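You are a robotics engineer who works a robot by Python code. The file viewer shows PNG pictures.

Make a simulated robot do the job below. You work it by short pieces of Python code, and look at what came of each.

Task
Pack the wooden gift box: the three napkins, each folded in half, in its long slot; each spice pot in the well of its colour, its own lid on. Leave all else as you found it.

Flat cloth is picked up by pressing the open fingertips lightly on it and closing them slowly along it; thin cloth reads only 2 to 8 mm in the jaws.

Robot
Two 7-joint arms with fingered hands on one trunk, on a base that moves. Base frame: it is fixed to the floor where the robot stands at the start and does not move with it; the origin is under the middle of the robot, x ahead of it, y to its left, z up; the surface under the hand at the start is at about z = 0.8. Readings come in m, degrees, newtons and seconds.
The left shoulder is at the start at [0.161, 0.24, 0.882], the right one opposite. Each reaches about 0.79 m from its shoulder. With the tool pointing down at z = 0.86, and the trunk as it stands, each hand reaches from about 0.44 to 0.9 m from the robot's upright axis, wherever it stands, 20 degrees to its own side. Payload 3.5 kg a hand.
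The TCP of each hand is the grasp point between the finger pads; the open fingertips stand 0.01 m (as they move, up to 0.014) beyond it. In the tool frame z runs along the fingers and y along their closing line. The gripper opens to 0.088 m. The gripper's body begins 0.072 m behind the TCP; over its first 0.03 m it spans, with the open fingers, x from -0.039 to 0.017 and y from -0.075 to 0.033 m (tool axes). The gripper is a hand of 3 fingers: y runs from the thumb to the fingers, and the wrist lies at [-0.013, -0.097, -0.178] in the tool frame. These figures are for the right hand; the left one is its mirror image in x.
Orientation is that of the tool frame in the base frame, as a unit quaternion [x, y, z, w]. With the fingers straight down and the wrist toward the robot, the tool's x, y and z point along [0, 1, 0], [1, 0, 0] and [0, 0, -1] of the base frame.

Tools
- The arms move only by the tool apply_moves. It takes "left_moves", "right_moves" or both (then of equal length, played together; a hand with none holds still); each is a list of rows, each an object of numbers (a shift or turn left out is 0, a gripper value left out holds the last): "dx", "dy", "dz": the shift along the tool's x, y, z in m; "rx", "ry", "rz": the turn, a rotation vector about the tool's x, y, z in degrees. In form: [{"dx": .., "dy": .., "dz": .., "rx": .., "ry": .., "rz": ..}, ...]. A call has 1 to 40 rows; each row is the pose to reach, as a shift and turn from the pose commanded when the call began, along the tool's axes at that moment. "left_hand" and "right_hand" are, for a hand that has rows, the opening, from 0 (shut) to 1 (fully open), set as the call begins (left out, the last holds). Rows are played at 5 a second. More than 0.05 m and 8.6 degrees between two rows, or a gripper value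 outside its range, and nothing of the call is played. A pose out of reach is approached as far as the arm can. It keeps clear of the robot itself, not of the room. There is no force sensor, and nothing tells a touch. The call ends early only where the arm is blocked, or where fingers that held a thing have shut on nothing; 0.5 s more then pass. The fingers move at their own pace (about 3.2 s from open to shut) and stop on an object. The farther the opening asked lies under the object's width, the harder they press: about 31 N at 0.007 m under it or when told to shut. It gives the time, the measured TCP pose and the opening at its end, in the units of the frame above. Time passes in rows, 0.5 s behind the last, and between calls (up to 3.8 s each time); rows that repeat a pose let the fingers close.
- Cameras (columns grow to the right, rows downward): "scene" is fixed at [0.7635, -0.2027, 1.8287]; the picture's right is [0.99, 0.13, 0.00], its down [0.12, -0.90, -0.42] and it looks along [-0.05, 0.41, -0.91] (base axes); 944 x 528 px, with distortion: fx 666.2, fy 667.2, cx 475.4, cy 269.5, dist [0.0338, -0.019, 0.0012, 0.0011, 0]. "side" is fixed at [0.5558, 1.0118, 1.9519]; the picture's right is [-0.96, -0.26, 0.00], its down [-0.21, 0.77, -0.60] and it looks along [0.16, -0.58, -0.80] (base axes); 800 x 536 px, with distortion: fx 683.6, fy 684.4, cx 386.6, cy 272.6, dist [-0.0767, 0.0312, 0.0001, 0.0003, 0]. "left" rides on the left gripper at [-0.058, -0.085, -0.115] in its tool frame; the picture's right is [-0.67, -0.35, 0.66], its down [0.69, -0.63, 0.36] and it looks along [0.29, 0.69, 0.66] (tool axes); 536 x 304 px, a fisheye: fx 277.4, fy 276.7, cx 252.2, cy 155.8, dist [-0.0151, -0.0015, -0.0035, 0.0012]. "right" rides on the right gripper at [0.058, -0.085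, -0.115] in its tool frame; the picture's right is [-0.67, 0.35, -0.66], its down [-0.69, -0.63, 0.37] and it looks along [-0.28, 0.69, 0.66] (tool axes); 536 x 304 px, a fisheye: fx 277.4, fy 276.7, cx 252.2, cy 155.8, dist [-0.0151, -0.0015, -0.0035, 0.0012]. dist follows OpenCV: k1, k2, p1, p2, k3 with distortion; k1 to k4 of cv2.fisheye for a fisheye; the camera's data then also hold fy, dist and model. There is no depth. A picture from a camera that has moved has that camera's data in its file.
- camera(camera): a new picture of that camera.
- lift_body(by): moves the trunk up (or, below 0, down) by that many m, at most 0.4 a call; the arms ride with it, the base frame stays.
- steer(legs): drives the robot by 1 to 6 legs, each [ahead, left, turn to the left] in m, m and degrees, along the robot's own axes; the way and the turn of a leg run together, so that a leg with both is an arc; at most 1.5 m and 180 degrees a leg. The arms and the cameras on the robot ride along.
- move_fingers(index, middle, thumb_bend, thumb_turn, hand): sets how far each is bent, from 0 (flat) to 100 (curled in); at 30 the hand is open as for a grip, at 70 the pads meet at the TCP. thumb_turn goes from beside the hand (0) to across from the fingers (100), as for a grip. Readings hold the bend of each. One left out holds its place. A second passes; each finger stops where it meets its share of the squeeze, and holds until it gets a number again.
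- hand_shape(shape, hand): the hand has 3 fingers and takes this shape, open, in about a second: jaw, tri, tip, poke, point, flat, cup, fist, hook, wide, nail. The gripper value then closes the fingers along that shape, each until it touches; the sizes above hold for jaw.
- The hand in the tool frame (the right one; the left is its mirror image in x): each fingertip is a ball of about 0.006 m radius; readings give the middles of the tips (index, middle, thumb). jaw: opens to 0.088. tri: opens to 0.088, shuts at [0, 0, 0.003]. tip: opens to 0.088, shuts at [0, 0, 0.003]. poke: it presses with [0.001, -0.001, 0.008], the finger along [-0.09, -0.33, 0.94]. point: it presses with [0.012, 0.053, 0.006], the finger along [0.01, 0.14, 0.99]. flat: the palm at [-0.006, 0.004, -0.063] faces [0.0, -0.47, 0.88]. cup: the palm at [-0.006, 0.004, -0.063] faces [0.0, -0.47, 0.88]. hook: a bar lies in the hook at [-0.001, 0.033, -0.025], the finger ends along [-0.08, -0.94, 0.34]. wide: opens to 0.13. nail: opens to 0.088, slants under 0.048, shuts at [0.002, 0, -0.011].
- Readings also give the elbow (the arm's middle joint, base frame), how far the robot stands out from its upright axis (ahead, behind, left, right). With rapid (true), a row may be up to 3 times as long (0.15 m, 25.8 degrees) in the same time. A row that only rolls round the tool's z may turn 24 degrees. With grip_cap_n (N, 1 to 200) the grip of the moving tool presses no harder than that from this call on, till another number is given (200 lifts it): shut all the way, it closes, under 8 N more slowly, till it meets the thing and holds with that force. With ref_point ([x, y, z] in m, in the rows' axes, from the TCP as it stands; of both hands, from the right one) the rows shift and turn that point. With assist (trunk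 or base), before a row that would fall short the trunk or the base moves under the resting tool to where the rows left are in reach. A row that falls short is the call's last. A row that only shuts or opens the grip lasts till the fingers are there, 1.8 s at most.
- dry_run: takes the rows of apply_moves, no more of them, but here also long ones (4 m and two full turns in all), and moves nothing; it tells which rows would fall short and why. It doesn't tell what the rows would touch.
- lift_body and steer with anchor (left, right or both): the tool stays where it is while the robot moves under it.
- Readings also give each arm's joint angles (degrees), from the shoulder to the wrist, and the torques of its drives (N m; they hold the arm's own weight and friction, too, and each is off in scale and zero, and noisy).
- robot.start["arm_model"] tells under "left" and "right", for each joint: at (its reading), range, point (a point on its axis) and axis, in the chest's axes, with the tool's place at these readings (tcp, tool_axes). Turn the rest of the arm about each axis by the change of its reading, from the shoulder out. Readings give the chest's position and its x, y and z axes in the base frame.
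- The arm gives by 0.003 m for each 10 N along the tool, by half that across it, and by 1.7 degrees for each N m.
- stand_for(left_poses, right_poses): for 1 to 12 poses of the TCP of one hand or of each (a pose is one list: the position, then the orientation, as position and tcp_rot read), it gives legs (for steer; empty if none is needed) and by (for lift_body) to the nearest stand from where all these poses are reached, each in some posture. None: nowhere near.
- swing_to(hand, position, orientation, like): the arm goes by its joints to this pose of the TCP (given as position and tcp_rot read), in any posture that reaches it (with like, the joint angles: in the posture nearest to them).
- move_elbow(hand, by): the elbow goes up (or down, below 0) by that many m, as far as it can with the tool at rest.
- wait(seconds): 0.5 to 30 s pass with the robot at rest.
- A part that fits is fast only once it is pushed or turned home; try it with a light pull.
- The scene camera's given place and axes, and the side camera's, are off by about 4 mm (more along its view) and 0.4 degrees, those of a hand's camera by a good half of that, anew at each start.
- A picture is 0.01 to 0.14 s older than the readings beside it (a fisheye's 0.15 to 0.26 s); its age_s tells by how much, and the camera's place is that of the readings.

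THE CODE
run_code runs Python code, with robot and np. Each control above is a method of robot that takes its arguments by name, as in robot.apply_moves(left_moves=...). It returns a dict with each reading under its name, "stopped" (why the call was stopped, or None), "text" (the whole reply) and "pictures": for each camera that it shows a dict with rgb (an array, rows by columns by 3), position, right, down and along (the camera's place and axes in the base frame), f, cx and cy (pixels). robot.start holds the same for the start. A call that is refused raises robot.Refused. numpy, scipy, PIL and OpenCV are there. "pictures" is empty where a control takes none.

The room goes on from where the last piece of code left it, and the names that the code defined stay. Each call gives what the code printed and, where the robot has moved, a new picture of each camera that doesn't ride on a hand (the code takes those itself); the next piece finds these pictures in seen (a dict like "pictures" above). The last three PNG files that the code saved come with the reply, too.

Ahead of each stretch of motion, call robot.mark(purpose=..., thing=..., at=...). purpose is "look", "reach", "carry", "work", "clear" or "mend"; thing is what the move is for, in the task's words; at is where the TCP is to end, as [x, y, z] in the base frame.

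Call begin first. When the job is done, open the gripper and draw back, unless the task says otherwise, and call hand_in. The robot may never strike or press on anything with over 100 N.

Request:
begin()

```text
The code runs in /workdir/runs/start0.
clock: 0.0
left_position: [0.4361, 0.3325, 1.0325]
left_tcp_rot: [0.706, 0.708, -0.001, 0.001]
left_opening: 0.0878
left_shape: jaw
left_bend: [30.0, 30.0, 30.0, 97.0]
left_fingertips: [[-0.0052, 0.0487, 0.0015], [0.0088, 0.0504, 0.003], [-0.0003, -0.0495, 0.0001]]
left_joint angles: [31.0, 112.4, 58.8, 109.1, 159.5, -136.0, 94.0]
left_joint torques: [2.83, 8.3, 2.89, -2.56, -0.05, 0.01, -0.02]
left_elbow: [0.216, 0.508, 1.01]
right_position: [0.5088, -0.044, 1.0474]
right_tcp_rot: [0.708, 0.707, -0.001, 0.0]
right_opening: 0.0874
right_shape: jaw
right_bend: [30.0, 30.0, 30.0, 97.0]
right_fingertips: [[0.0045, 0.0491, 0.0027], [-0.0092, 0.05, 0.0033], [0.0003, -0.0501, 0.0013]]
right_joint angles: [157.2, 55.9, -68.1, 98.5, -132.7, 134.1, -152.3]
right_joint torques: [9.22, 2.85, 5.95, -3.04, -0.4, -0.54, -0.04]
right_elbow: [0.385, -0.319, 1.111]
trunk travel left (down, up): [-0.015, 0.44]
robot x, y, heading: [-0.0006, -0.0007, 0.3]
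stands out: [0.57, 0.25, 0.58, 0.38]
chest position: [0.1204, 0.001, 0.9022]
chest axes: [[0.8731, -0.0005, -0.4876], [0.0, 1.0, -0.0011], [0.4876, 0.0009, 0.8731]]
at 0 s; pictures: scene, side
```

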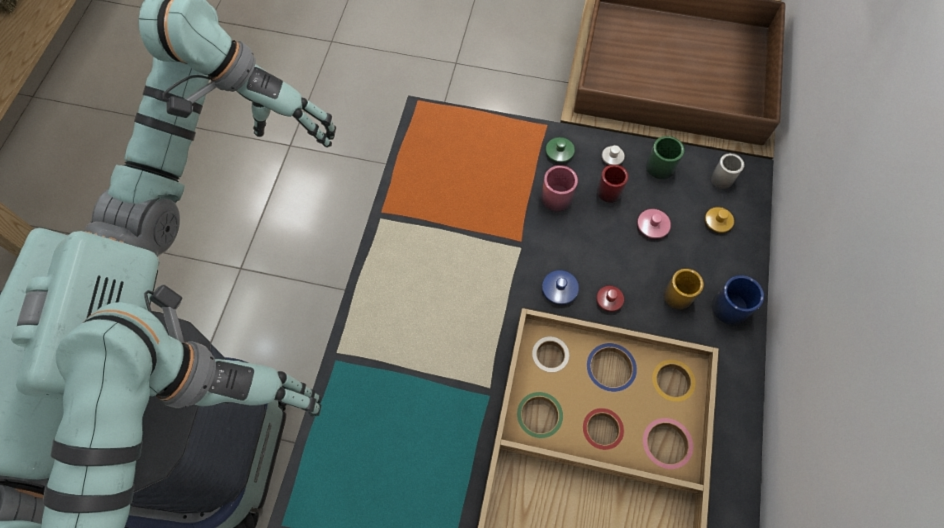

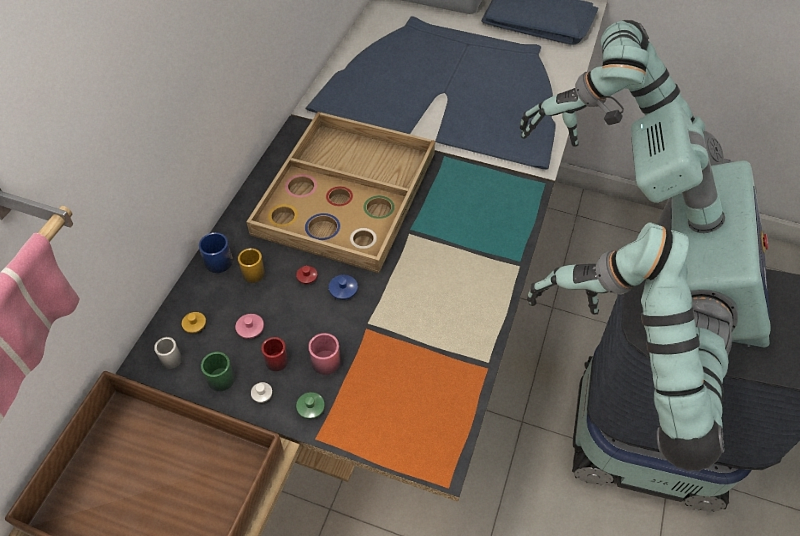

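```python
import numpy as np, cv2, json
from PIL import Image
print(robot.start.keys())
print(robot.start['text'])
print(json.dumps(robot.start['arm_model'],default=lambda o:o.tolist()))
P={}
for c in ['scene','side','left','right']:
    r=robot.camera(camera=c)
    p=r['pictures'][c]
    P[c]=p
    print(c,{k:v for k,v in p.items() if k!='rgb'})
    Image.fromarray(p['rgb']).save(f'{c}0.png')
import os; print(os.getcwd())
```

```text
dict_keys(['stopped', 'text', 'clock', 'left_position', 'left_tcp_rot', 'left_opening', 'left_shape', 'left_bend', 'left_fingertips', 'left_joint angles', 'left_joint torques', 'left_elbow', 'right_position', 'right_tcp_rot', 'right_opening', 'right_shape', 'right_bend', 'right_fingertips', 'right_joint angles', 'right_joint torques', 'right_elbow', 'trunk travel left (down, up)', 'robot x, y, heading', 'stands out', 'chest position', 'chest axes', 'pictures', 'arm_model'])
clock: 0.0
left_position: [0.4361, 0.3325, 1.0325]
left_tcp_rot: [0.706, 0.708, -0.001, 0.001]
left_opening: 0.0878
left_shape: jaw
left_bend: [30.0, 30.0, 30.0, 97.0]
left_fingertips: [[-0.0052, 0.0487, 0.0015], [0.0088, 0.0504, 0.003], [-0.0003, -0.0495, 0.0001]]
left_joint angles: [31.0, 112.4, 58.8, 109.1, 159.5, -136.0, 94.0]
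left_joint torques: [2.83, 8.3, 2.89, -2.56, -0.05, 0.01, -0.02]
left_elbow: [0.216, 0.508, 1.01]
right_position: [0.5088, -0.044, 1.0474]
right_tcp_rot: [0.708, 0.707, -0.001, 0.0]
right_opening: 0.0874
right_shape: jaw
right_bend: [30.0, 30.0, 30.0, 97.0]
right_fingertips: [[0.0045, 0.0491, 0.0027], [-0.0092, 0.05, 0.0033], [0.0003, -0.0501, 0.0013]]
right_joint angles: [157.2, 55.9, -68.1, 98.5, -132.7, 134.1, -152.3]
right_joint torques: [9.22, 2.85, 5.95, -3.04, -0.4, -0.54, -0.04]
right_elbow: [0.385, -0.319, 1.111]
trunk travel left (down, up): [-0.015, 0.44]
robot x, y, heading: [-0.0006, -0.0007, 0.3]
stands out: [0.57, 0.25, 0.58, 0.38]
chest position: [0.1204, 0.001, 0.9022]
chest axes: [[0.8731, -0.0005, -0.4876], [0.0, 1.0, -0.0011], [0.4876, 0.0009, 0.8731]]
{"left": {"at": [31.05, 112.41, 58.78, 109.07, 159.46, -135.96, 94.01], "range": [[-66.0, 170.0], [-23.0, 147.0], [-147.0, 147.0], [2.0, 144.0], [-164.0, 164.0], [-164.0, 164.0], [-172.0, 172.0]], "point": [[0.0351, 0.1721, -0.0003], [0.0454, 0.2386, 0.0026], [0.0409, 0.3224, 0.0359], [0.0305, 0.5073, 0.1407], [0.0307, 0.4695, 0.2288], [0.0339, 0.3426, 0.376], [0.0843, 0.3427, 0.354]], "axis": [[0.002, -0.9551, -0.2964], [0.8544, -0.1524, 0.4968], [0.0493, -0.9279, -0.3695], [0.9988, 0.046, 0.0178], [-0.0166, 0.6527, -0.7574], [-0.8041, 0.0594, -0.5916], [-0.9165, -0.0016, 0.4]], "slides": [false, false, false, false, false, false, false], "tcp": [0.2057, 0.3302, 0.2687], "tool_axes": [[-0.0016, 1.0, 0.0003], [0.8711, 0.0013, 0.4912], [0.4912, 0.0011, -0.8711]]}, "right": {"at": [157.16, 55.86, -68.08, 98.52, -132.71, 134.1, -152.27], "range": [[-66.0, 170.0], [-23.0, 147.0], [-147.0, 147.0], [2.0, 144.0], [-164.0, 164.0], [-164.0, 164.0], [-172.0, 172.0]], "point": [[0.0353, -0.174, -0.0006], [0.0429,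 -0.2301, 0.0359], [0.0699, -0.2649, 0.1148], [0.1294, -0.3203, 0.3114], [0.1224, -0.2415, 0.3658], [0.0904, -0.0589, 0.4242], [0.1408, -0.0589, 0.4022]], "axis": [[-0.001, -0.9556, 0.2946], [0.9235, -0.1139, -0.3664], [0.2989, -0.385, 0.8732], [-0.9465, -0.2362, 0.2199], [-0.1645, 0.9394, 0.3009], [0.297, 0.7668, -0.5691], [0.916, -0.0003, -0.4011]], "slides": [false, false, false, false, false, false, false], "tcp": [0.262, -0.0462, 0.3167], "tool_axes": [[0.0006, 1.0, 0.0008], [0.8716, -0.0009, 0.4902], [0.4902, 0.0004, -0.8716]]}}
scene {'position': array([ 0.7635, -0.2027,  1.8287]), 'right': array([0.9913, 0.1315, 0.    ]), 'down': array([ 0.1195, -0.9009, -0.4172]), 'along': array([-0.0549,  0.4136, -0.9088]), 'f': 666.2, 'cx': 475.4, 'cy': 269.5, 'fy': 667.2, 'dist': array([ 0.0338, -0.019 ,  0.0012,  0.0011,  0.    ]), 'model': 'radial', 'age_s': 0.068}
side {'position': array([0.5558, 1.0118, 1.9519]), 'right': array([-0.9649, -0.2624,  0.    ]), 'down': array([-0.2095,  0.7703, -0.6023]), 'along': array([ 0.1581, -0.5812, -0.7983]), 'f': 683.6, 'cx': 386.6, 'cy': 272.6, 'fy': 684.4, 'dist': array([-0.0767,  0.0312,  0.0001,  0.0003,  0.    ]), 'model': 'radial', 'age_s': 0.059}
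left {'position': array([0.3508, 0.2739, 1.1476]), 'right': array([-0.3487, -0.6721, -0.6532]), 'down': array([-0.6315,  0.6835, -0.366 ]), 'along': array([ 0.6925,  0.2849, -0.6627]), 'f': 277.4, 'cx': 252.2, 'cy': 155.8, 'fy': 276.7, 'dist': array([-0.0151, -0.0015, -0.0035,  0.0012]), 'model': 'fisheye', 'age_s': 0.192}
right {'position': array([0.4236, 0.0136, 1.1623]), 'right': array([ 0.3505, -0.6682,  0.6564]), 'down': array([-0.6307, -0.6864, -0.362 ]), 'along': array([ 0.6924, -0.2871, -0.6619]), 'f': 277.4, 'cx': 252.2, 'cy': 155.8, 'fy': 276.7, 'dist': array([-0.0151, -0.0015, -0.0035,  0.0012]), 'model': 'fisheye', 'age_s': 0.212}
/workdir/runs/start0
at 0 s; pictures: side0.png, left0.png, right0.png
```

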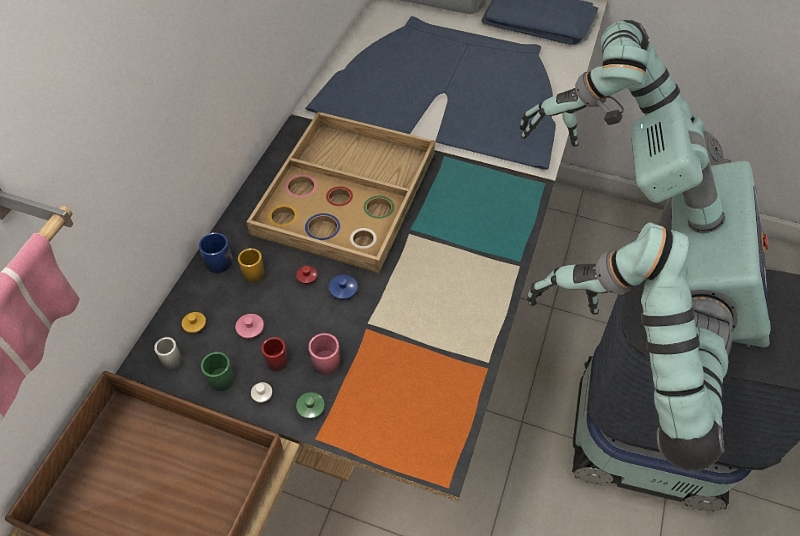

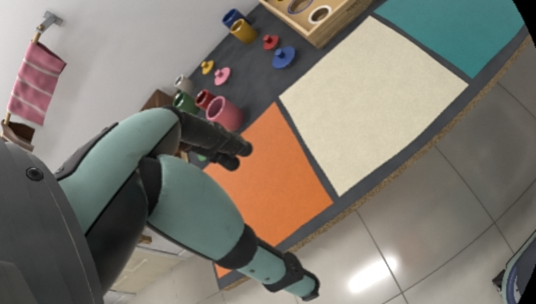

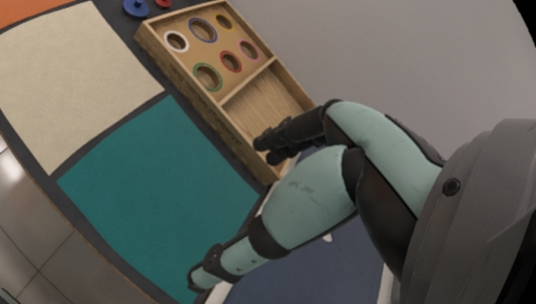

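```python
from scipy.spatial.transform import Rotation as Rot
def Kof(p): return np.array([[p['f'],0,p['cx']],[0,p['fy'],p['cy']],[0,0,1.]])
def Rof(p):
    R=np.array([p['right'],p['down'],p['along']],float)
    U,_,Vt=np.linalg.svd(R); return U@Vt
def proj(p,X):
    X=np.atleast_2d(np.asarray(X,float)); Xc=(X-p['position'])@Rof(p).T
    if p['model']=='fisheye':
        r=np.hypot(Xc[:,0],Xc[:,1]); th=np.arctan2(r,Xc[:,2]); k=p['dist']
        td=th*(1+k[0]*th**2+k[1]*th**4+k[2]*th**6+k[3]*th**8)
        s=td/np.maximum(r,1e-12)
        return np.stack([p['f']*Xc[:,0]*s+p['cx'],p['fy']*Xc[:,1]*s+p['cy']],1)
    uv,_=cv2.projectPoints(Xc.reshape(-1,1,3),np.zeros(3),np.zeros(3),Kof(p),np.array(p['dist'],float))
    return uv.reshape(-1,2)
def ray(p,uv):
    uv=np.atleast_2d(np.asarray(uv,float))
    if p['model']=='fisheye':
        x=(uv[:,0]-p['cx'])/p['f']; y=(uv[:,1]-p['cy'])/p['fy']; td=np.hypot(x,y); th=td.copy(); k=p['dist']
        for _ in range(20): th=td/(1+k[0]*th**2+k[1]*th**4+k[2]*th**6+k[3]*th**8)
        s=np.sin(th)/np.maximum(td,1e-12)
        d=np.stack([x*s,y*s,np.cos(th)],1)
    else:
        n=cv2.undistortPointsIter(uv.reshape(-1,1,2),Kof(p),np.array(p['dist'],float),None,None,(3,50,1e-9)).reshape(-1,2)
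        d=np.c_[n,np.ones(len(n))]
    d=d@Rof(p); return d/np.linalg.norm(d,axis=1,keepdims=True)
def onz(p,uv,z):
    d=ray(p,uv); t=(z-p['position'][2])/d[:,2]; return p['position']+d*t[:,None]
def tri(obs):
    A=np.zeros((3,3));b=np.zeros(3);L=[]
    for p,uv in obs:
        d=ray(p,uv)[0];M=np.eye(3)-np.outer(d,d);A+=M;b+=M@p['position'];L.append((M,p['position']))
    X=np.linalg.solve(A,b); return X,[float(np.linalg.norm(M@(X-o))) for M,o in L]
def crop(p,x0,y0,x1,y1,s,name,pts=None,grid=20,lines=None):
    im=p['rgb'][y0:y1,x0:x1]
    im=cv2.resize(im,None,fx=s,fy=s,interpolation=cv2.INTER_CUBIC).copy()
    f=lambda u,v:(int(round((u-x0+.5)*s-.5)),int(round((v-y0+.5)*s-.5)))
    if grid:
        for u in range((x0//grid+1)*grid,x1,grid):
            a=f(u,y0); cv2.line(im,(a[0],0),(a[0],8),(255,255,0),1); cv2.putText(im,str(u),(a[0]-12,20),0,.4,(255,255,0),1)
        for v in range((y0//grid+1)*grid,y1,grid):
            a=f(x0,v); cv2.line(im,(0,a[1]),(8,a[1]),(255,255,0),1); cv2.putText(im,str(v),(10,a[1]+4),0,.4,(255,255,0),1)
    if pts is not None:
        for u,v in pts: cv2.circle(im,f(u,v),2,(0,255,255),-1)
    if lines is not None:
        for l in lines:
            cv2.polylines(im,[np.array([[ (u-x0+.5)*s*16-8,(v-y0+.5)*s*16-8] for u,v in l]).astype(np.int32)],False,(0,255,255),1,cv2.LINE_AA,4)
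    Image.fromarray(im).save(name)
def avgpic(c,n=6):
    ps=[robot.camera(camera=c)['pictures'][c] for _ in range(n)]
    p=dict(ps[-1]); p['rgb']=np.mean([q['rgb'] for q in ps],0).round().astype(np.uint8); return p
S0=avgpic('scene'); D0=avgpic('side')
crop(S0,520,120,780,340,5,'a.png')
crop(D0,140,220,380,430,5,'b.png')
crop(S0,470,295,730,528,5,'c.png')
```

```text
at 0 s; pictures: a.png, b.png, c.png
```

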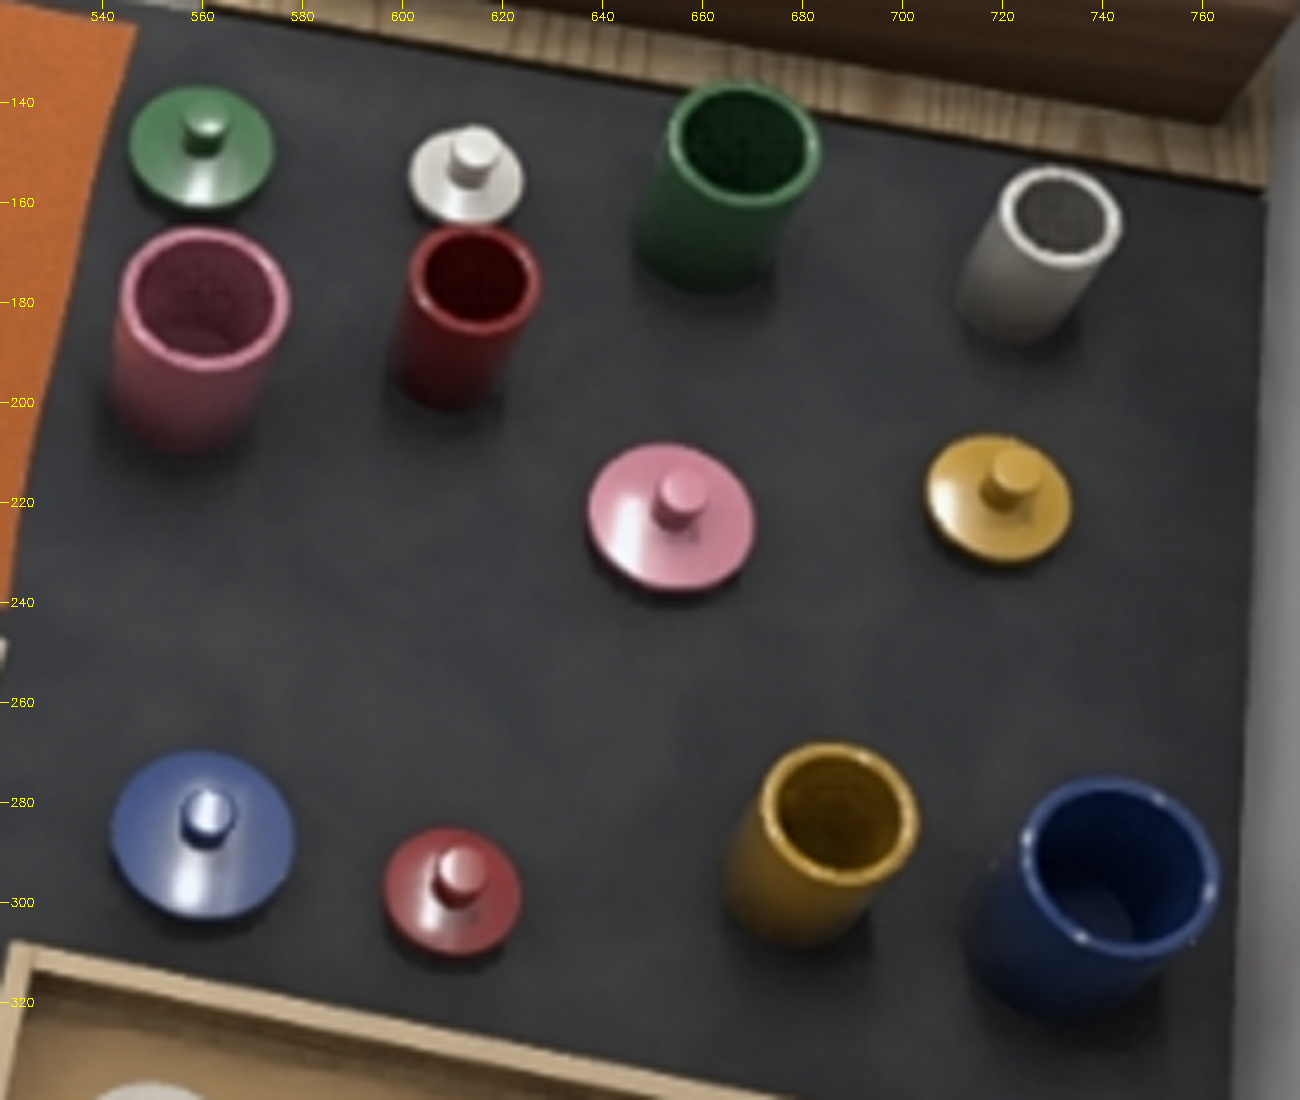

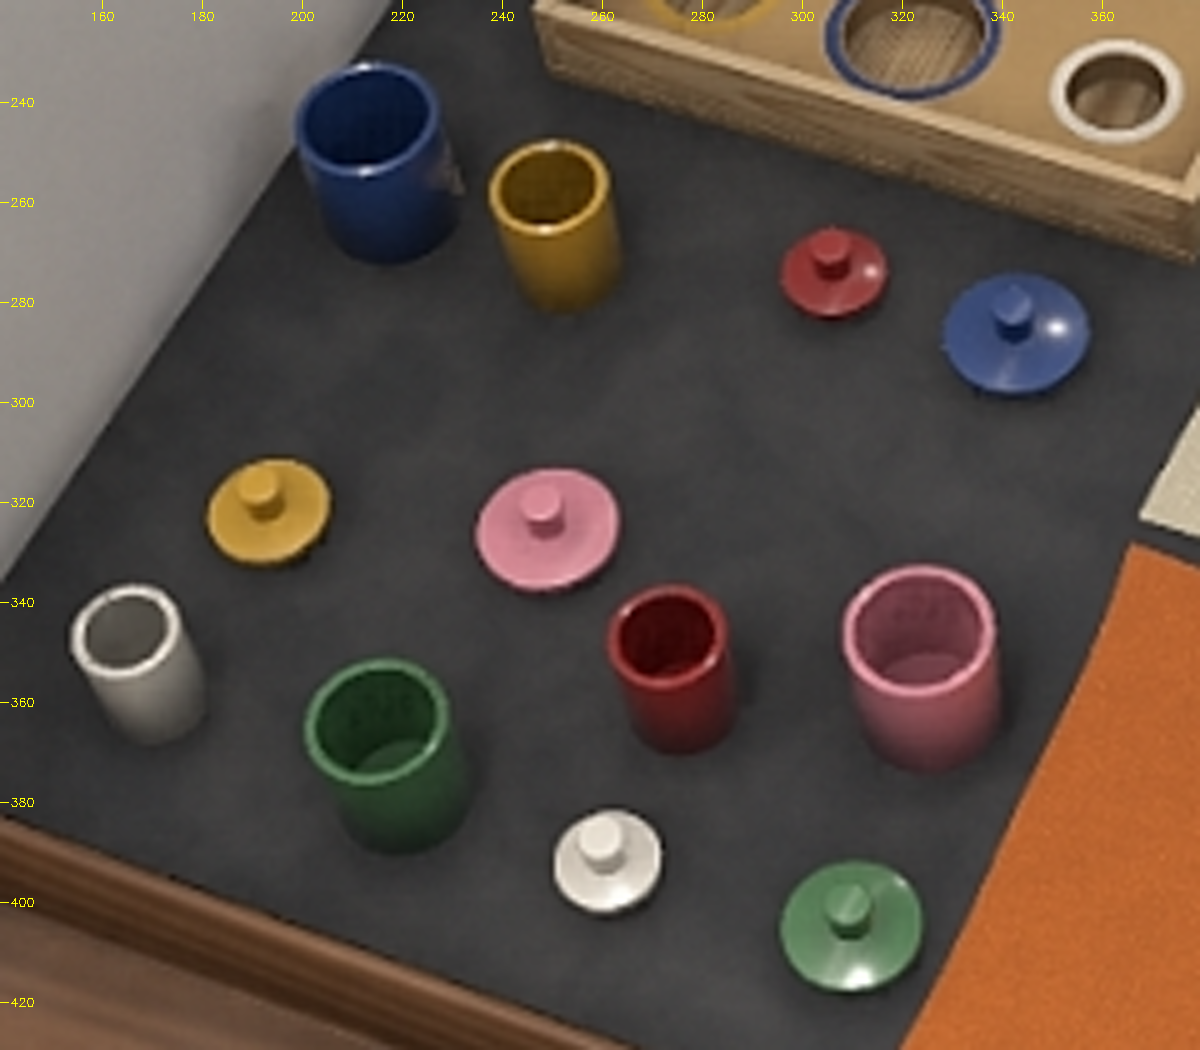

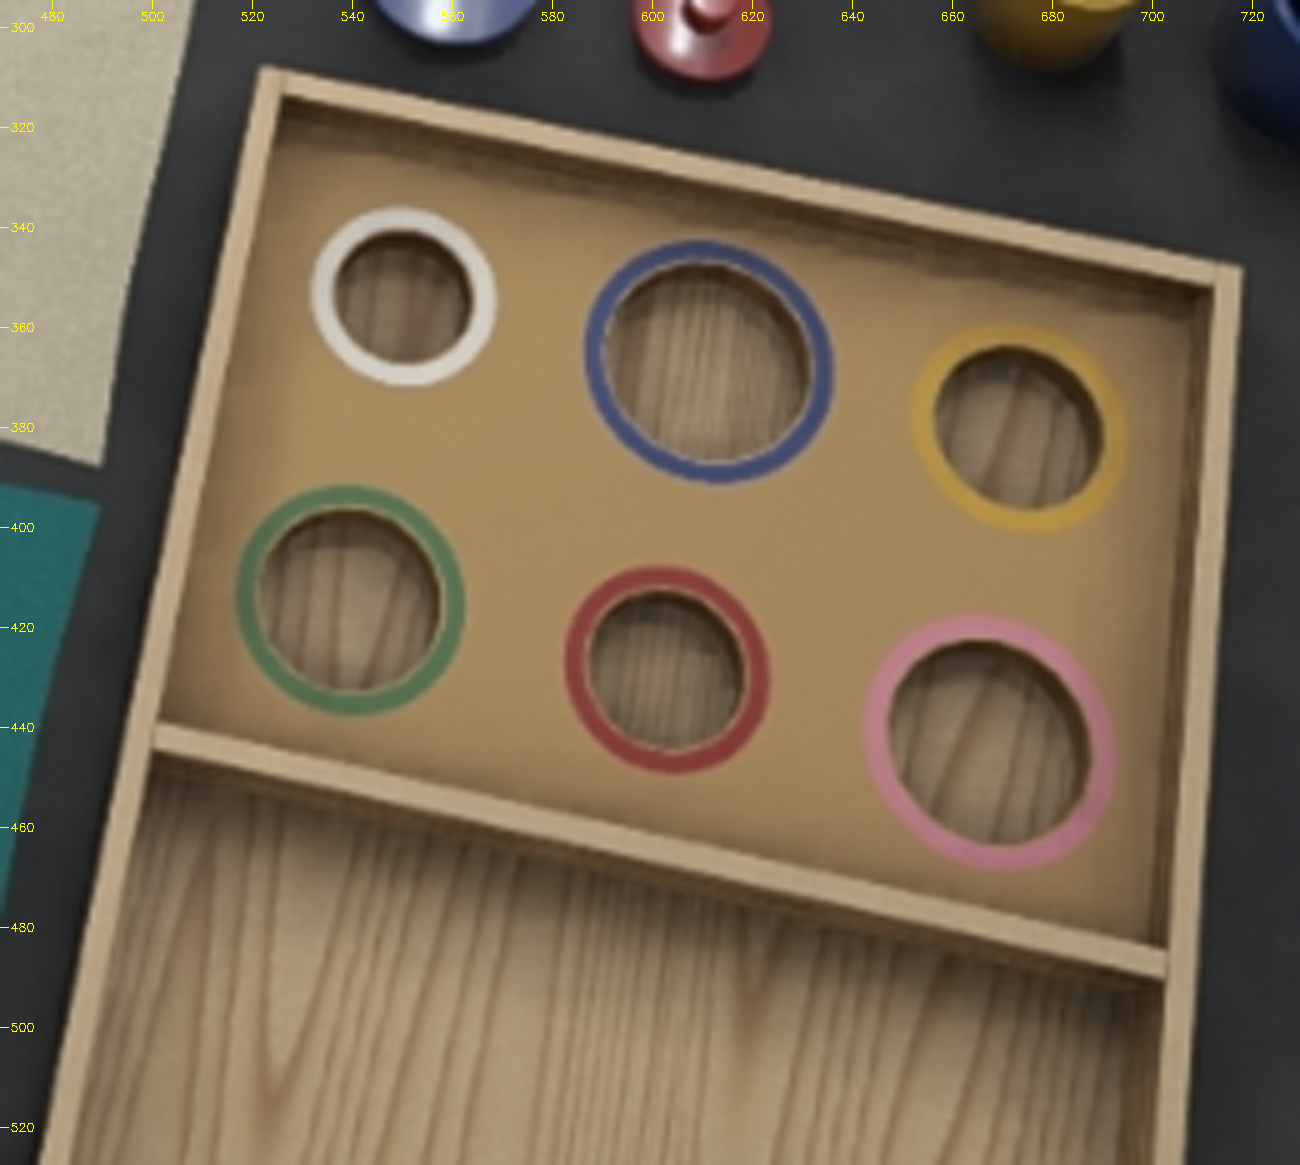

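```python
L0=avgpic('left'); R0=avgpic('right')
crop(D0,235,100,455,285,6,'a.png')
crop(D0,300,135,570,510,3,'b.png')
crop(S0,270,80,570,528,3,'c.png')
```

```text
at 0 s; pictures: a.png, b.png, c.png
```

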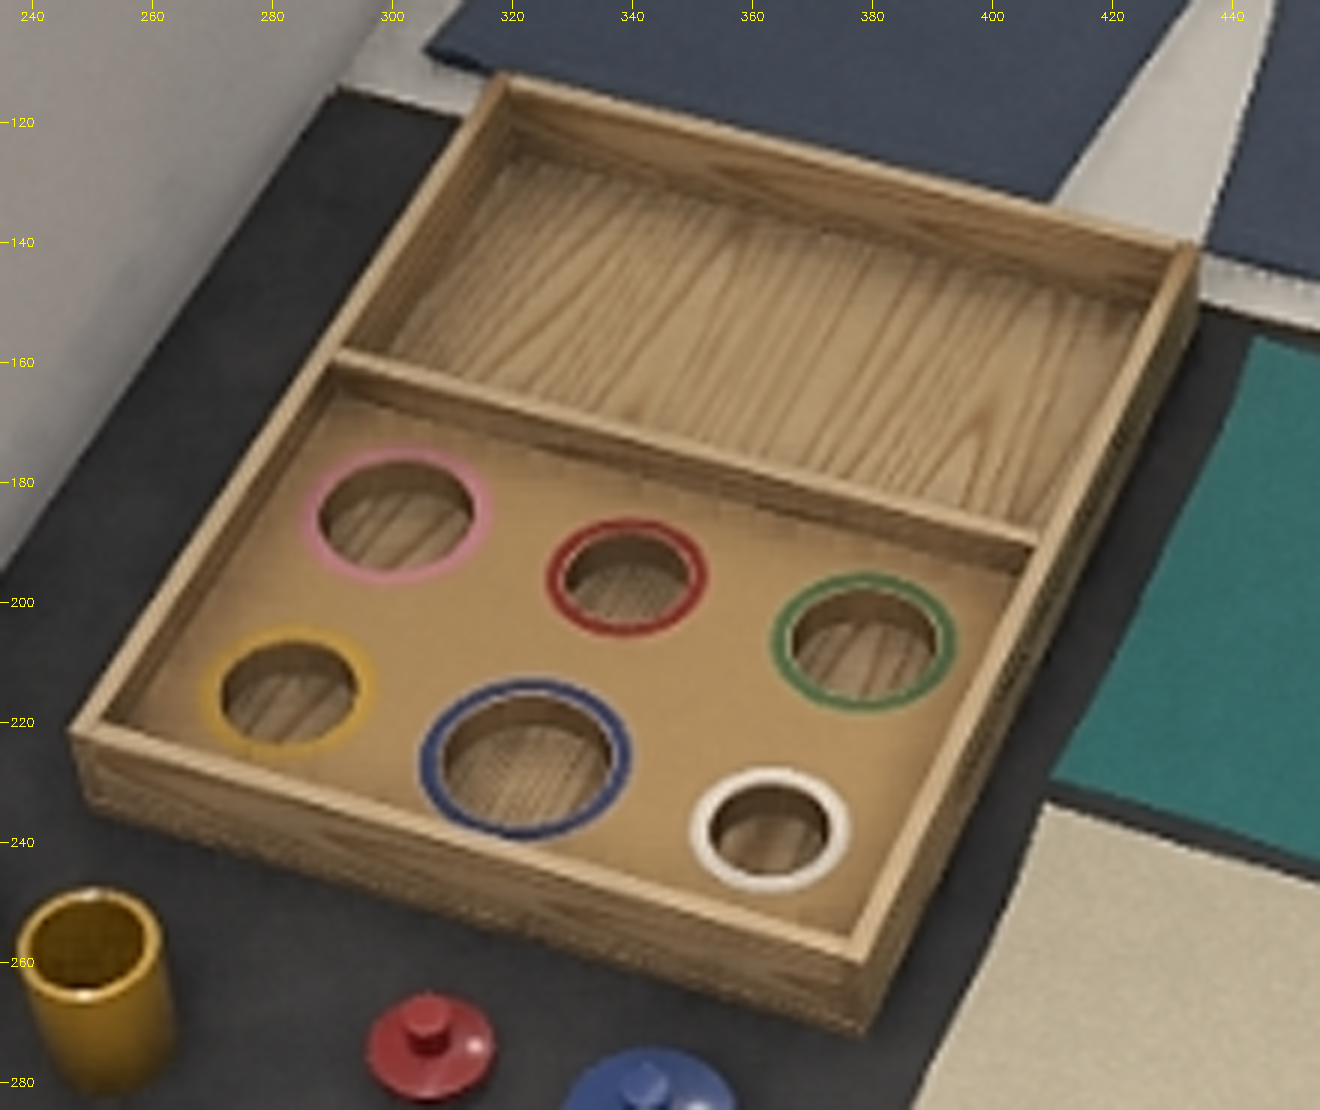

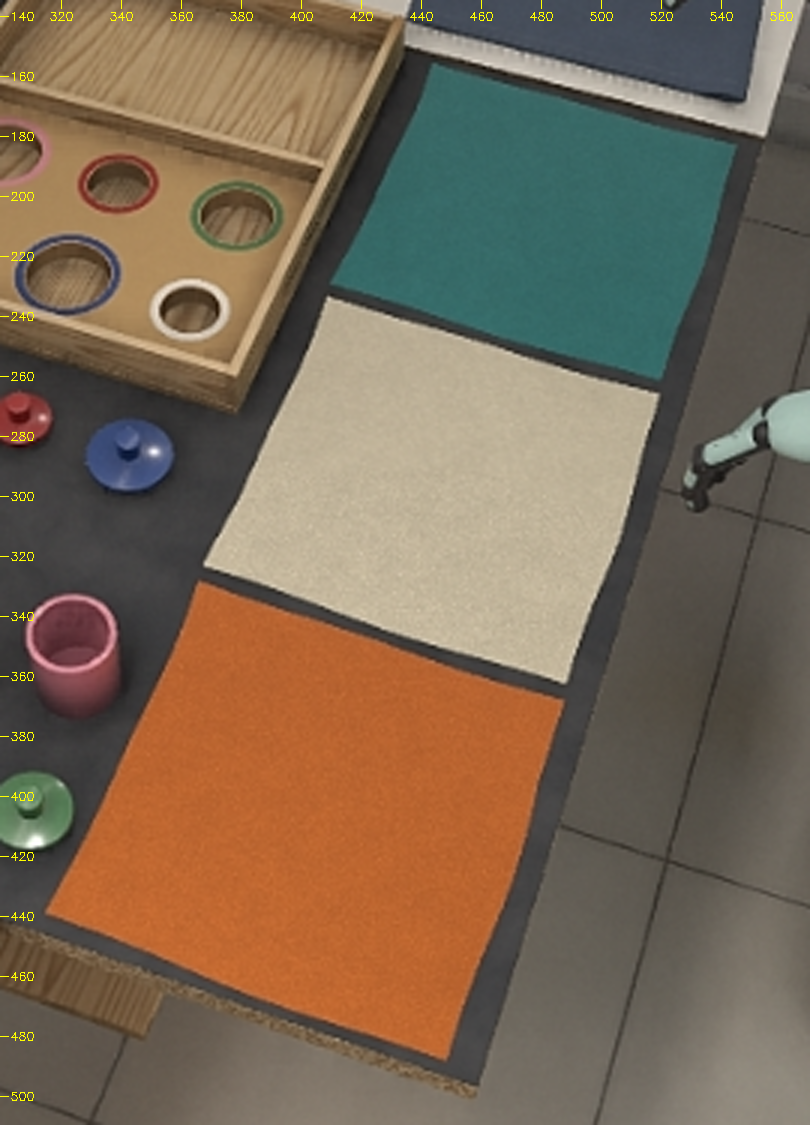

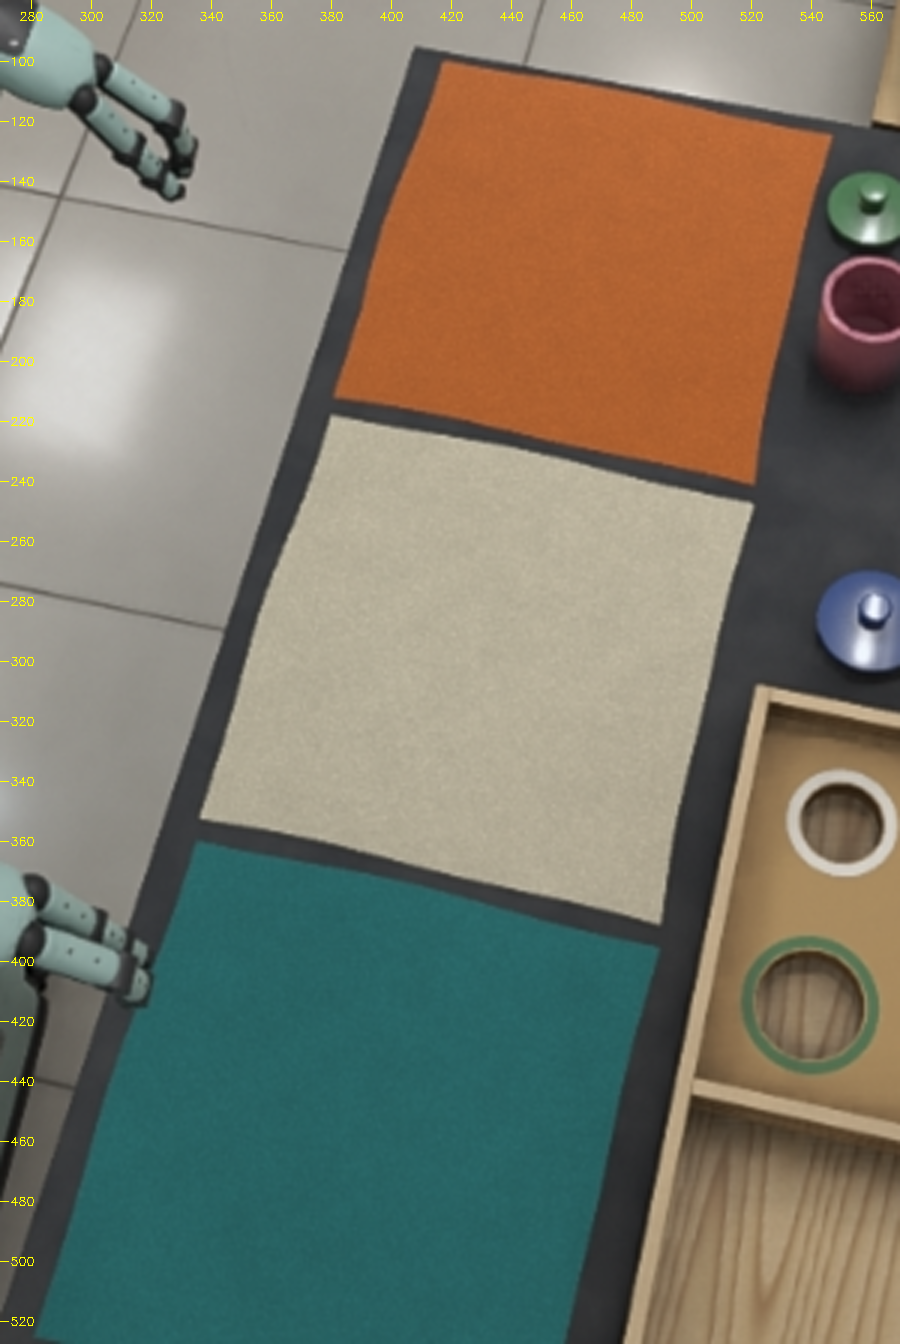

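```python
crop(L0,150,0,536,290,4,'a.png')
crop(R0,0,0,350,304,4,'b.png')
```

```text
at 0 s; pictures: a.png, b.png
```

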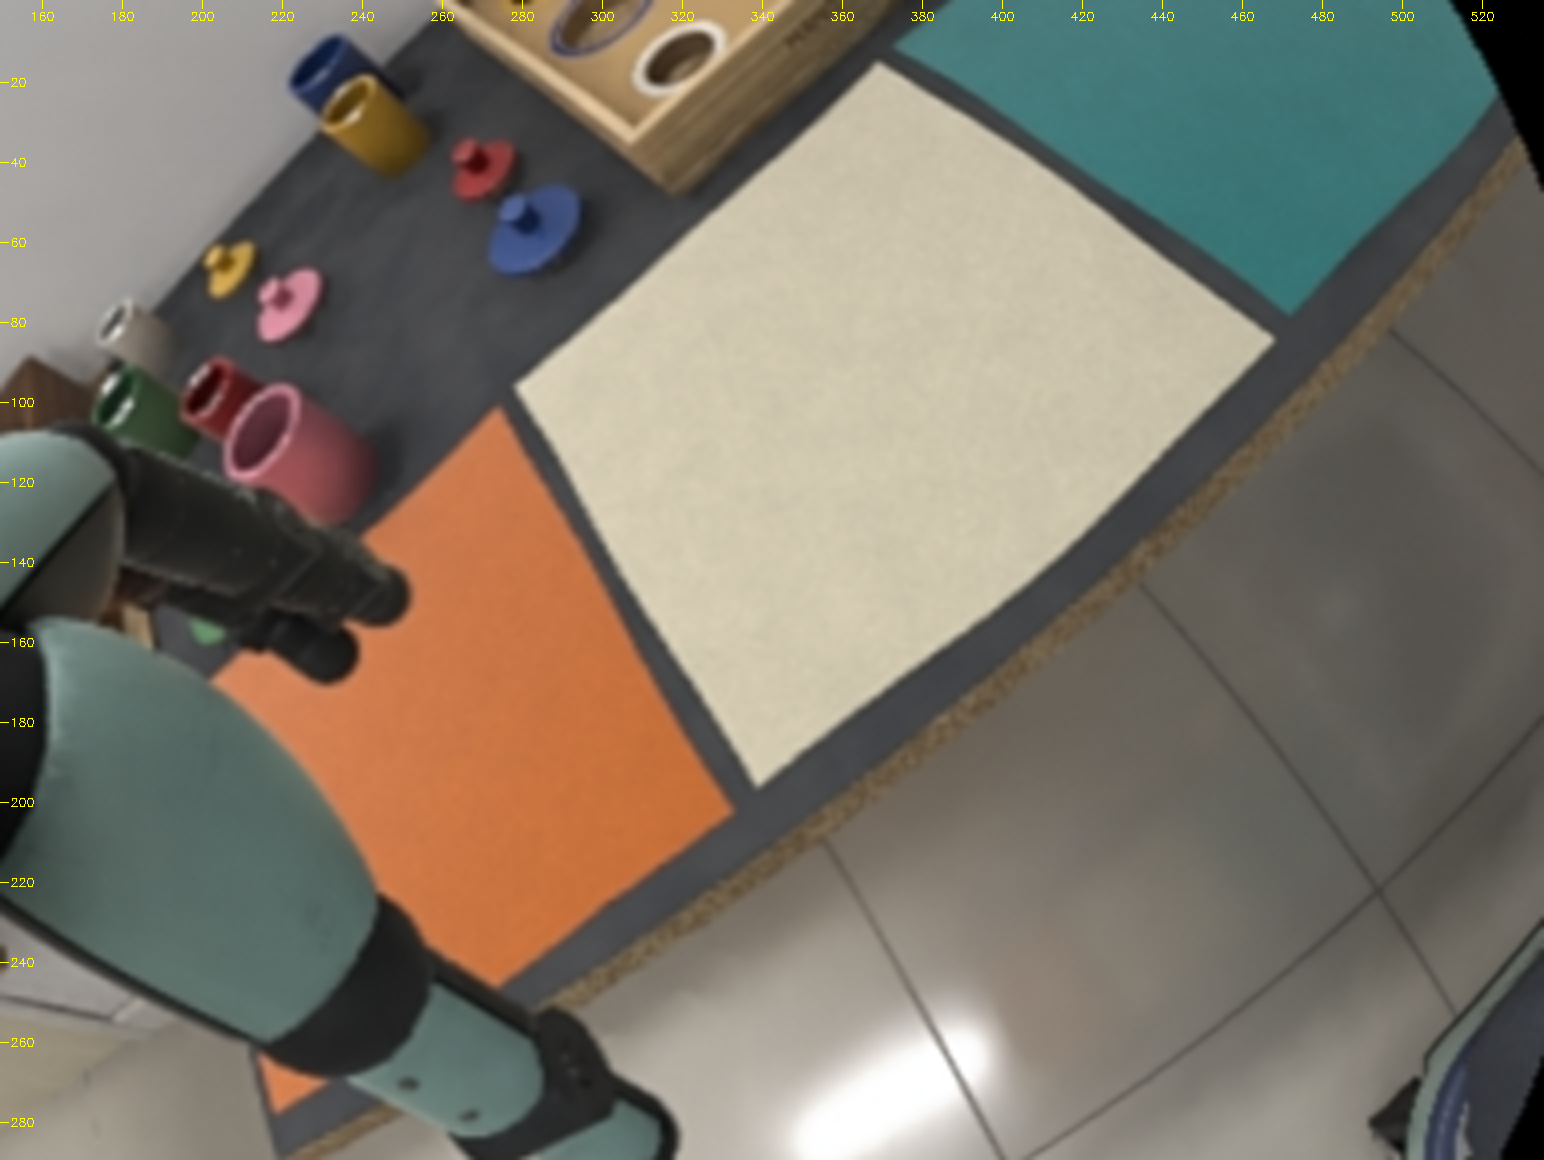

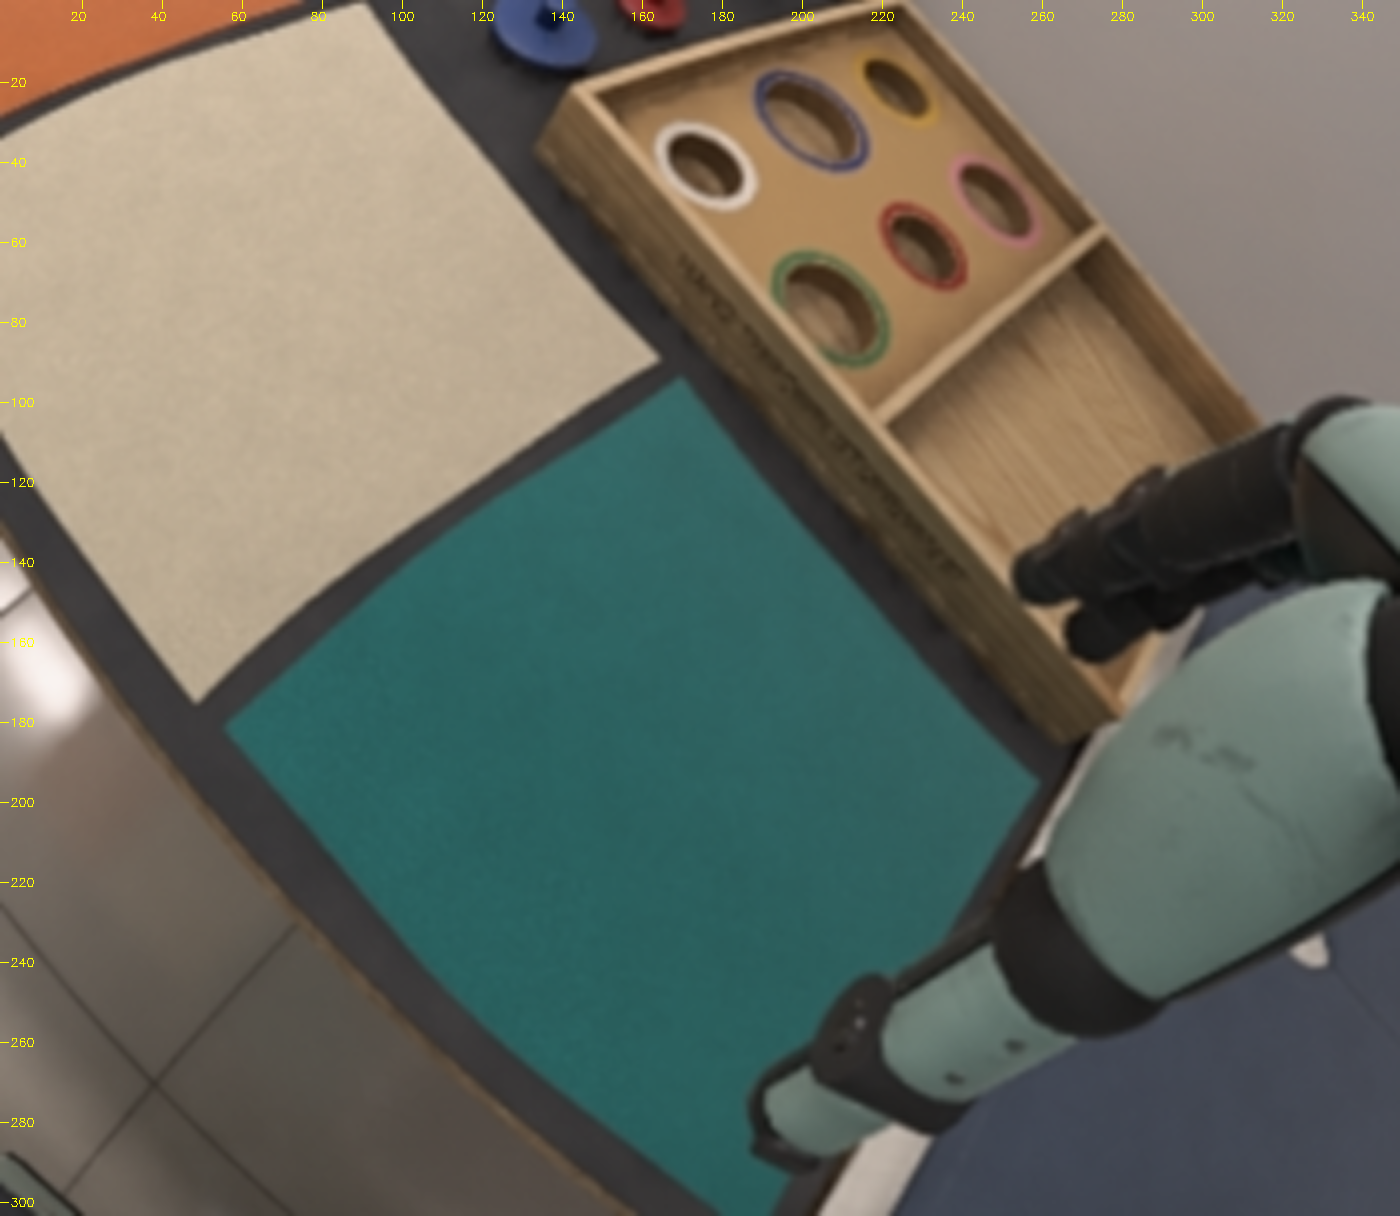

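```python
def cv(x0,y0,s): return lambda X,Y:(x0+(X+.5)/s-.5,y0+(Y+.5)/s-.5)
sa=cv(520,120,5); sb=cv(140,220,5); sc=cv(470,295,5); sd=cv(235,100,6); sn=cv(270,80,3); dn=cv(300,135,3); lf=cv(150,0,4); rt=cv(0,0,4)
O={
'pot_pink':dict(S=sa(205,297),D=sb(919,630),L=lf(262,430)),
'pot_red':dict(S=sa(475,279),D=sb(668,638)),
'pot_green':dict(S=sa(743,145),D=sb(378,721)),
'pot_white':dict(S=sa(1060,216),D=sb(127,630)),
'pot_yellow':dict(S=sa(839,813),D=sb(550,188),L=lf(348,103)),
'pot_blue':dict(S=sa(1118,866),D=sb(369,118)),
'knob_green':dict(S=sa(205,120),D=sb(848,904)),
'knob_white':dict(S=sa(476,148),D=sb(601,834)),
'knob_pink':dict(S=sa(683,487),D=sb(542,502)),
'knob_yellow':dict(S=sa(1016,469),D=sb(260,486)),
'knob_blue':dict(S=sa(209,810),D=sb(1012,303)),
'knob_red':dict(S=sa(462,866),D=sb(831,246)),
'lid_green':dict(S=sa(202,150),D=sb(851,926)),
'lid_white':dict(S=sa(467,176),D=sb(608,861)),
'lid_pink':dict(S=sa(671,517),D=sb(548,529),L=lf(290,304)),
'lid_yellow':dict(S=sa(999,497),D=sb(269,511)),
'lid_blue':dict(S=sa(203,835),D=sb(1016,333),L=lf(534,230)),
'lid_red':dict(S=sa(453,891),D=sb(834,272)),
'w_white':dict(S=sc(404,297),D=sd(770,830),L=lf(680,59),R=rt(706,166)),
'w_blue':dict(S=sc(709,362),D=sd(526,760),R=rt(812,121)),
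'w_yellow':dict(S=sc(1019,427),D=sd(289,692),R=rt(896,88)),
'w_green':dict(S=sc(350,600),D=sd(864,642),R=rt(830,309)),
'w_red':dict(S=sc(667,669),D=sd(627,577),R=rt(923,246)),
'w_pink':dict(S=sc(990,742),D=sd(397,515),R=rt(996,200)),
'box_nl':dict(S=sc(261,67),D=sd(866,957),L=lf(633,143),R=rt(571,88)),
'box_fl':dict(S=sc(1244,268),D=sd(70,732)),
'o_nl':dict(S=sn(442,62),D=dn(447,1060),L=lf(277,1114)),
'o_fl':dict(S=sn(832,135),D=dn(45,912)),
'o_nr':dict(S=sn(334,397),D=dn(564,701),L=lf(735,811)),
'o_fr':dict(S=sn(755,485),D=dn(199,581),L=lf(499,405)),
'c_nl':dict(S=sn(331,415),D=dn(567,684),L=lf(757,789)),
'c_fl':dict(S=sn(754,504),D=dn(204,565),L=lf(515,386)),
'c_nr':dict(S=sn(199,818),D=dn(659,394),L=lf(1276,340),R=rt(197,704)),
'c_fr':dict(S=sn(661,924),D=dn(328,296),L=lf(877,61),R=rt(661,358)),
't_nl':dict(S=sn(197,841),D=dn(661,380),L=lf(1291,316),R=rt(223,727)),
't_fl':dict(S=sn(659,948),D=dn(331,284),L=lf(893,47),R=rt(682,376)),
't_fr':dict(D=dn(432,62),R=rt(1042,782)),
'tab_nl':dict(S=sn(415,46),D=dn(478,1086),L=lf(279,1157)),
}
CAM=dict(S=S0,D=D0,L=L0,R=R0)
from scipy.optimize import least_squares
def adj(p,d):
    q=dict(p); q['position']=p['position']+d[:3]; Q=Rot.from_rotvec(d[3:]).as_matrix()
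    for k in ['right','down','along']: q[k]=Q@p[k]
    return q
names=list(O); X0=np.array([tri([(CAM[c],uv) for c,uv in O[n].items()])[0] for n in names])
for n,x in zip(names,X0): print(n,x.round(4),np.round(tri([(CAM[c],uv) for c,uv in O[n].items()])[1],4))
```

```text
pot_pink [0.8312 0.4175 0.8665] [0.0059 0.0077 0.0047]
pot_red [0.9217 0.4421 0.866 ] [0.0055 0.0055]
pot_green [1.0094 0.5055 0.8706] [0.0054 0.0054]
pot_white [1.1175 0.4934 0.8662] [0.0052 0.0052]
pot_yellow [1.0439 0.2579 0.8612] [0.0049 0.0075 0.0041]
pot_blue [1.1259 0.2486 0.8744] [0.0053 0.0053]
knob_green [0.8283 0.5143 0.8394] [0.0064 0.0064]
knob_white [0.9238 0.5132 0.8418] [0.0059 0.0059]
knob_pink [0.999  0.3851 0.8414] [0.0057 0.0057]
knob_yellow [1.1096 0.4073 0.8404] [0.0052 0.0052]
knob_blue [0.8509 0.2451 0.8414] [0.0065 0.0065]
knob_red [0.9321 0.2367 0.8405] [0.0058 0.0058]
lid_green [0.8292 0.5143 0.8212] [0.0062 0.0062]
lid_white [0.9239 0.5143 0.8228] [0.0057 0.0057]
lid_pink [1.0007 0.3843 0.814 ] [0.0056 0.0079 0.0045]
lid_yellow [1.1103 0.407  0.8217] [0.0054 0.0054]
lid_blue [0.8504 0.2451 0.8142] [0.0052 0.0084 0.0043]
lid_red [0.9328 0.2359 0.8215] [0.0059 0.0059]
w_white [0.8433 0.1226 0.8289] [0.0056 0.0083 0.0039 0.0007]
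w_blue [0.9376 0.1146 0.8313] [0.0051 0.0073 0.0029]
w_yellow [1.0317 0.1071 0.8313] [0.0049 0.0075 0.0032]
w_green [0.835  0.0275 0.8321] [0.0054 0.0076 0.0028]
w_red [0.9294 0.0201 0.8321] [0.0052 0.0075 0.0031]
w_pink [1.0238 0.0121 0.8316] [0.005  0.0072 0.003 ]
box_nl [0.7906 0.184  0.8487] [0.0057 0.0083 0.004  0.0016]
box_fl [1.093  0.1606 0.8545] [0.0052 0.0052]
o_nl [0.5516 0.5944 0.8073] [0.0071 0.0081 0.0041]
o_fl [0.8012 0.5713 0.8143] [0.0062 0.0062]
o_nr [0.5289 0.3483 0.8079] [0.0058 0.0083 0.0033]
o_fr [0.7781 0.3239 0.806 ] [0.0053 0.0077 0.0038]
c_nl [0.5293 0.3365 0.8086] [0.0054 0.0082 0.0033]
c_fl [0.7785 0.3115 0.8066] [0.005  0.0075 0.0038]
c_nr [0.508  0.0881 0.8063] [0.0074 0.0078 0.0045 0.0033]
c_fr [0.7562 0.0642 0.8061] [0.0054 0.0075 0.0035 0.0006]
t_nl [0.5091 0.076  0.8067] [0.0067 0.0072 0.0046 0.0028]
t_fl [0.757  0.0518 0.8056] [0.0056 0.0075 0.0041 0.0011]
t_fr [ 0.7411 -0.1973  0.8056] [0.0032 0.0032]
tab_nl [0.5325 0.6039 0.8067] [0.0076 0.0071 0.0046]
at 0 s; pictures: none, as the robot has not moved
```

```python
st=robot.start
def tips(r,h):
    R=Rot.from_quat(r[h+'_tcp_rot']).as_matrix(); return np.array(r[h+'_position'])+np.array(r[h+'_fingertips'])@R.T
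TL=tips(st,'left');TR=tips(st,'right'); print(TL,TR)
print(proj(S0,TL),proj(S0,TR),proj(D0,TL),proj(D0,TR),proj(L0,TL),proj(R0,TR))
def multi(items,name):
    ims=[]
    for it in items:
        crop(*it[:6],'tmp.png',**(it[6] if len(it)>6 else {})); ims.append(np.array(Image.open('tmp.png')))
    os.remove('tmp.png')
    H=max(i.shape[0] for i in ims)
    Image.fromarray(np.hstack([np.pad(i,((0,H-i.shape[0]),(0,4),(0,0))) for i in ims])).save(name)
multi([(S0,240,90,345,160,8,dict(pts=proj(S0,TL),grid=10)),(S0,255,360,335,430,8,dict(pts=proj(S0,TR),grid=10))],'a.png')
multi([(D0,515,255,615,325,8,dict(pts=proj(D0,TL),grid=10)),(D0,510,85,590,155,8,dict(pts=proj(D0,TR),grid=10))],'b.png')
multi([(L0,190,120,340,304,4,dict(pts=proj(L0,TL),grid=10)),(R0,170,120,320,304,4,dict(pts=proj(R0,TR),grid=10))],'c.png')
```

```text
[[0.48481452 0.32743356 1.03101452]
 [0.48647492 0.34143402 1.02947492]
 [0.38660105 0.33205969 1.03240105]] [[ 0.55790244 -0.03957327  1.04462429]
 [ 0.55878224 -0.05327536  1.0440424 ]
 [ 0.45869869 -0.04363097  1.04617034]]
[[331.81446891 145.51098683]
 [335.27203179 138.27799226]
 [265.5779315  134.7263043 ]] [[321.5071978  401.14595365]
 [319.66244102 412.86548787]
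 [238.38522614 393.55831913]] [[537.27385744 298.35209894]
 [534.95514098 305.45693085]
 [596.99285388 313.07995796]] [[525.97233398 138.20119796]
 [526.44415109 133.82913955]
 [576.87012665 145.62489114]] [[242.40295936 147.79288713]
 [229.75300384 161.15870655]
 [303.13842053 283.04919676]] [[260.17559883 147.47262904]
 [273.1144014  160.79345183]
 [197.00901736 282.66577565]]
at 0 s; pictures: a.png, b.png, c.png
```

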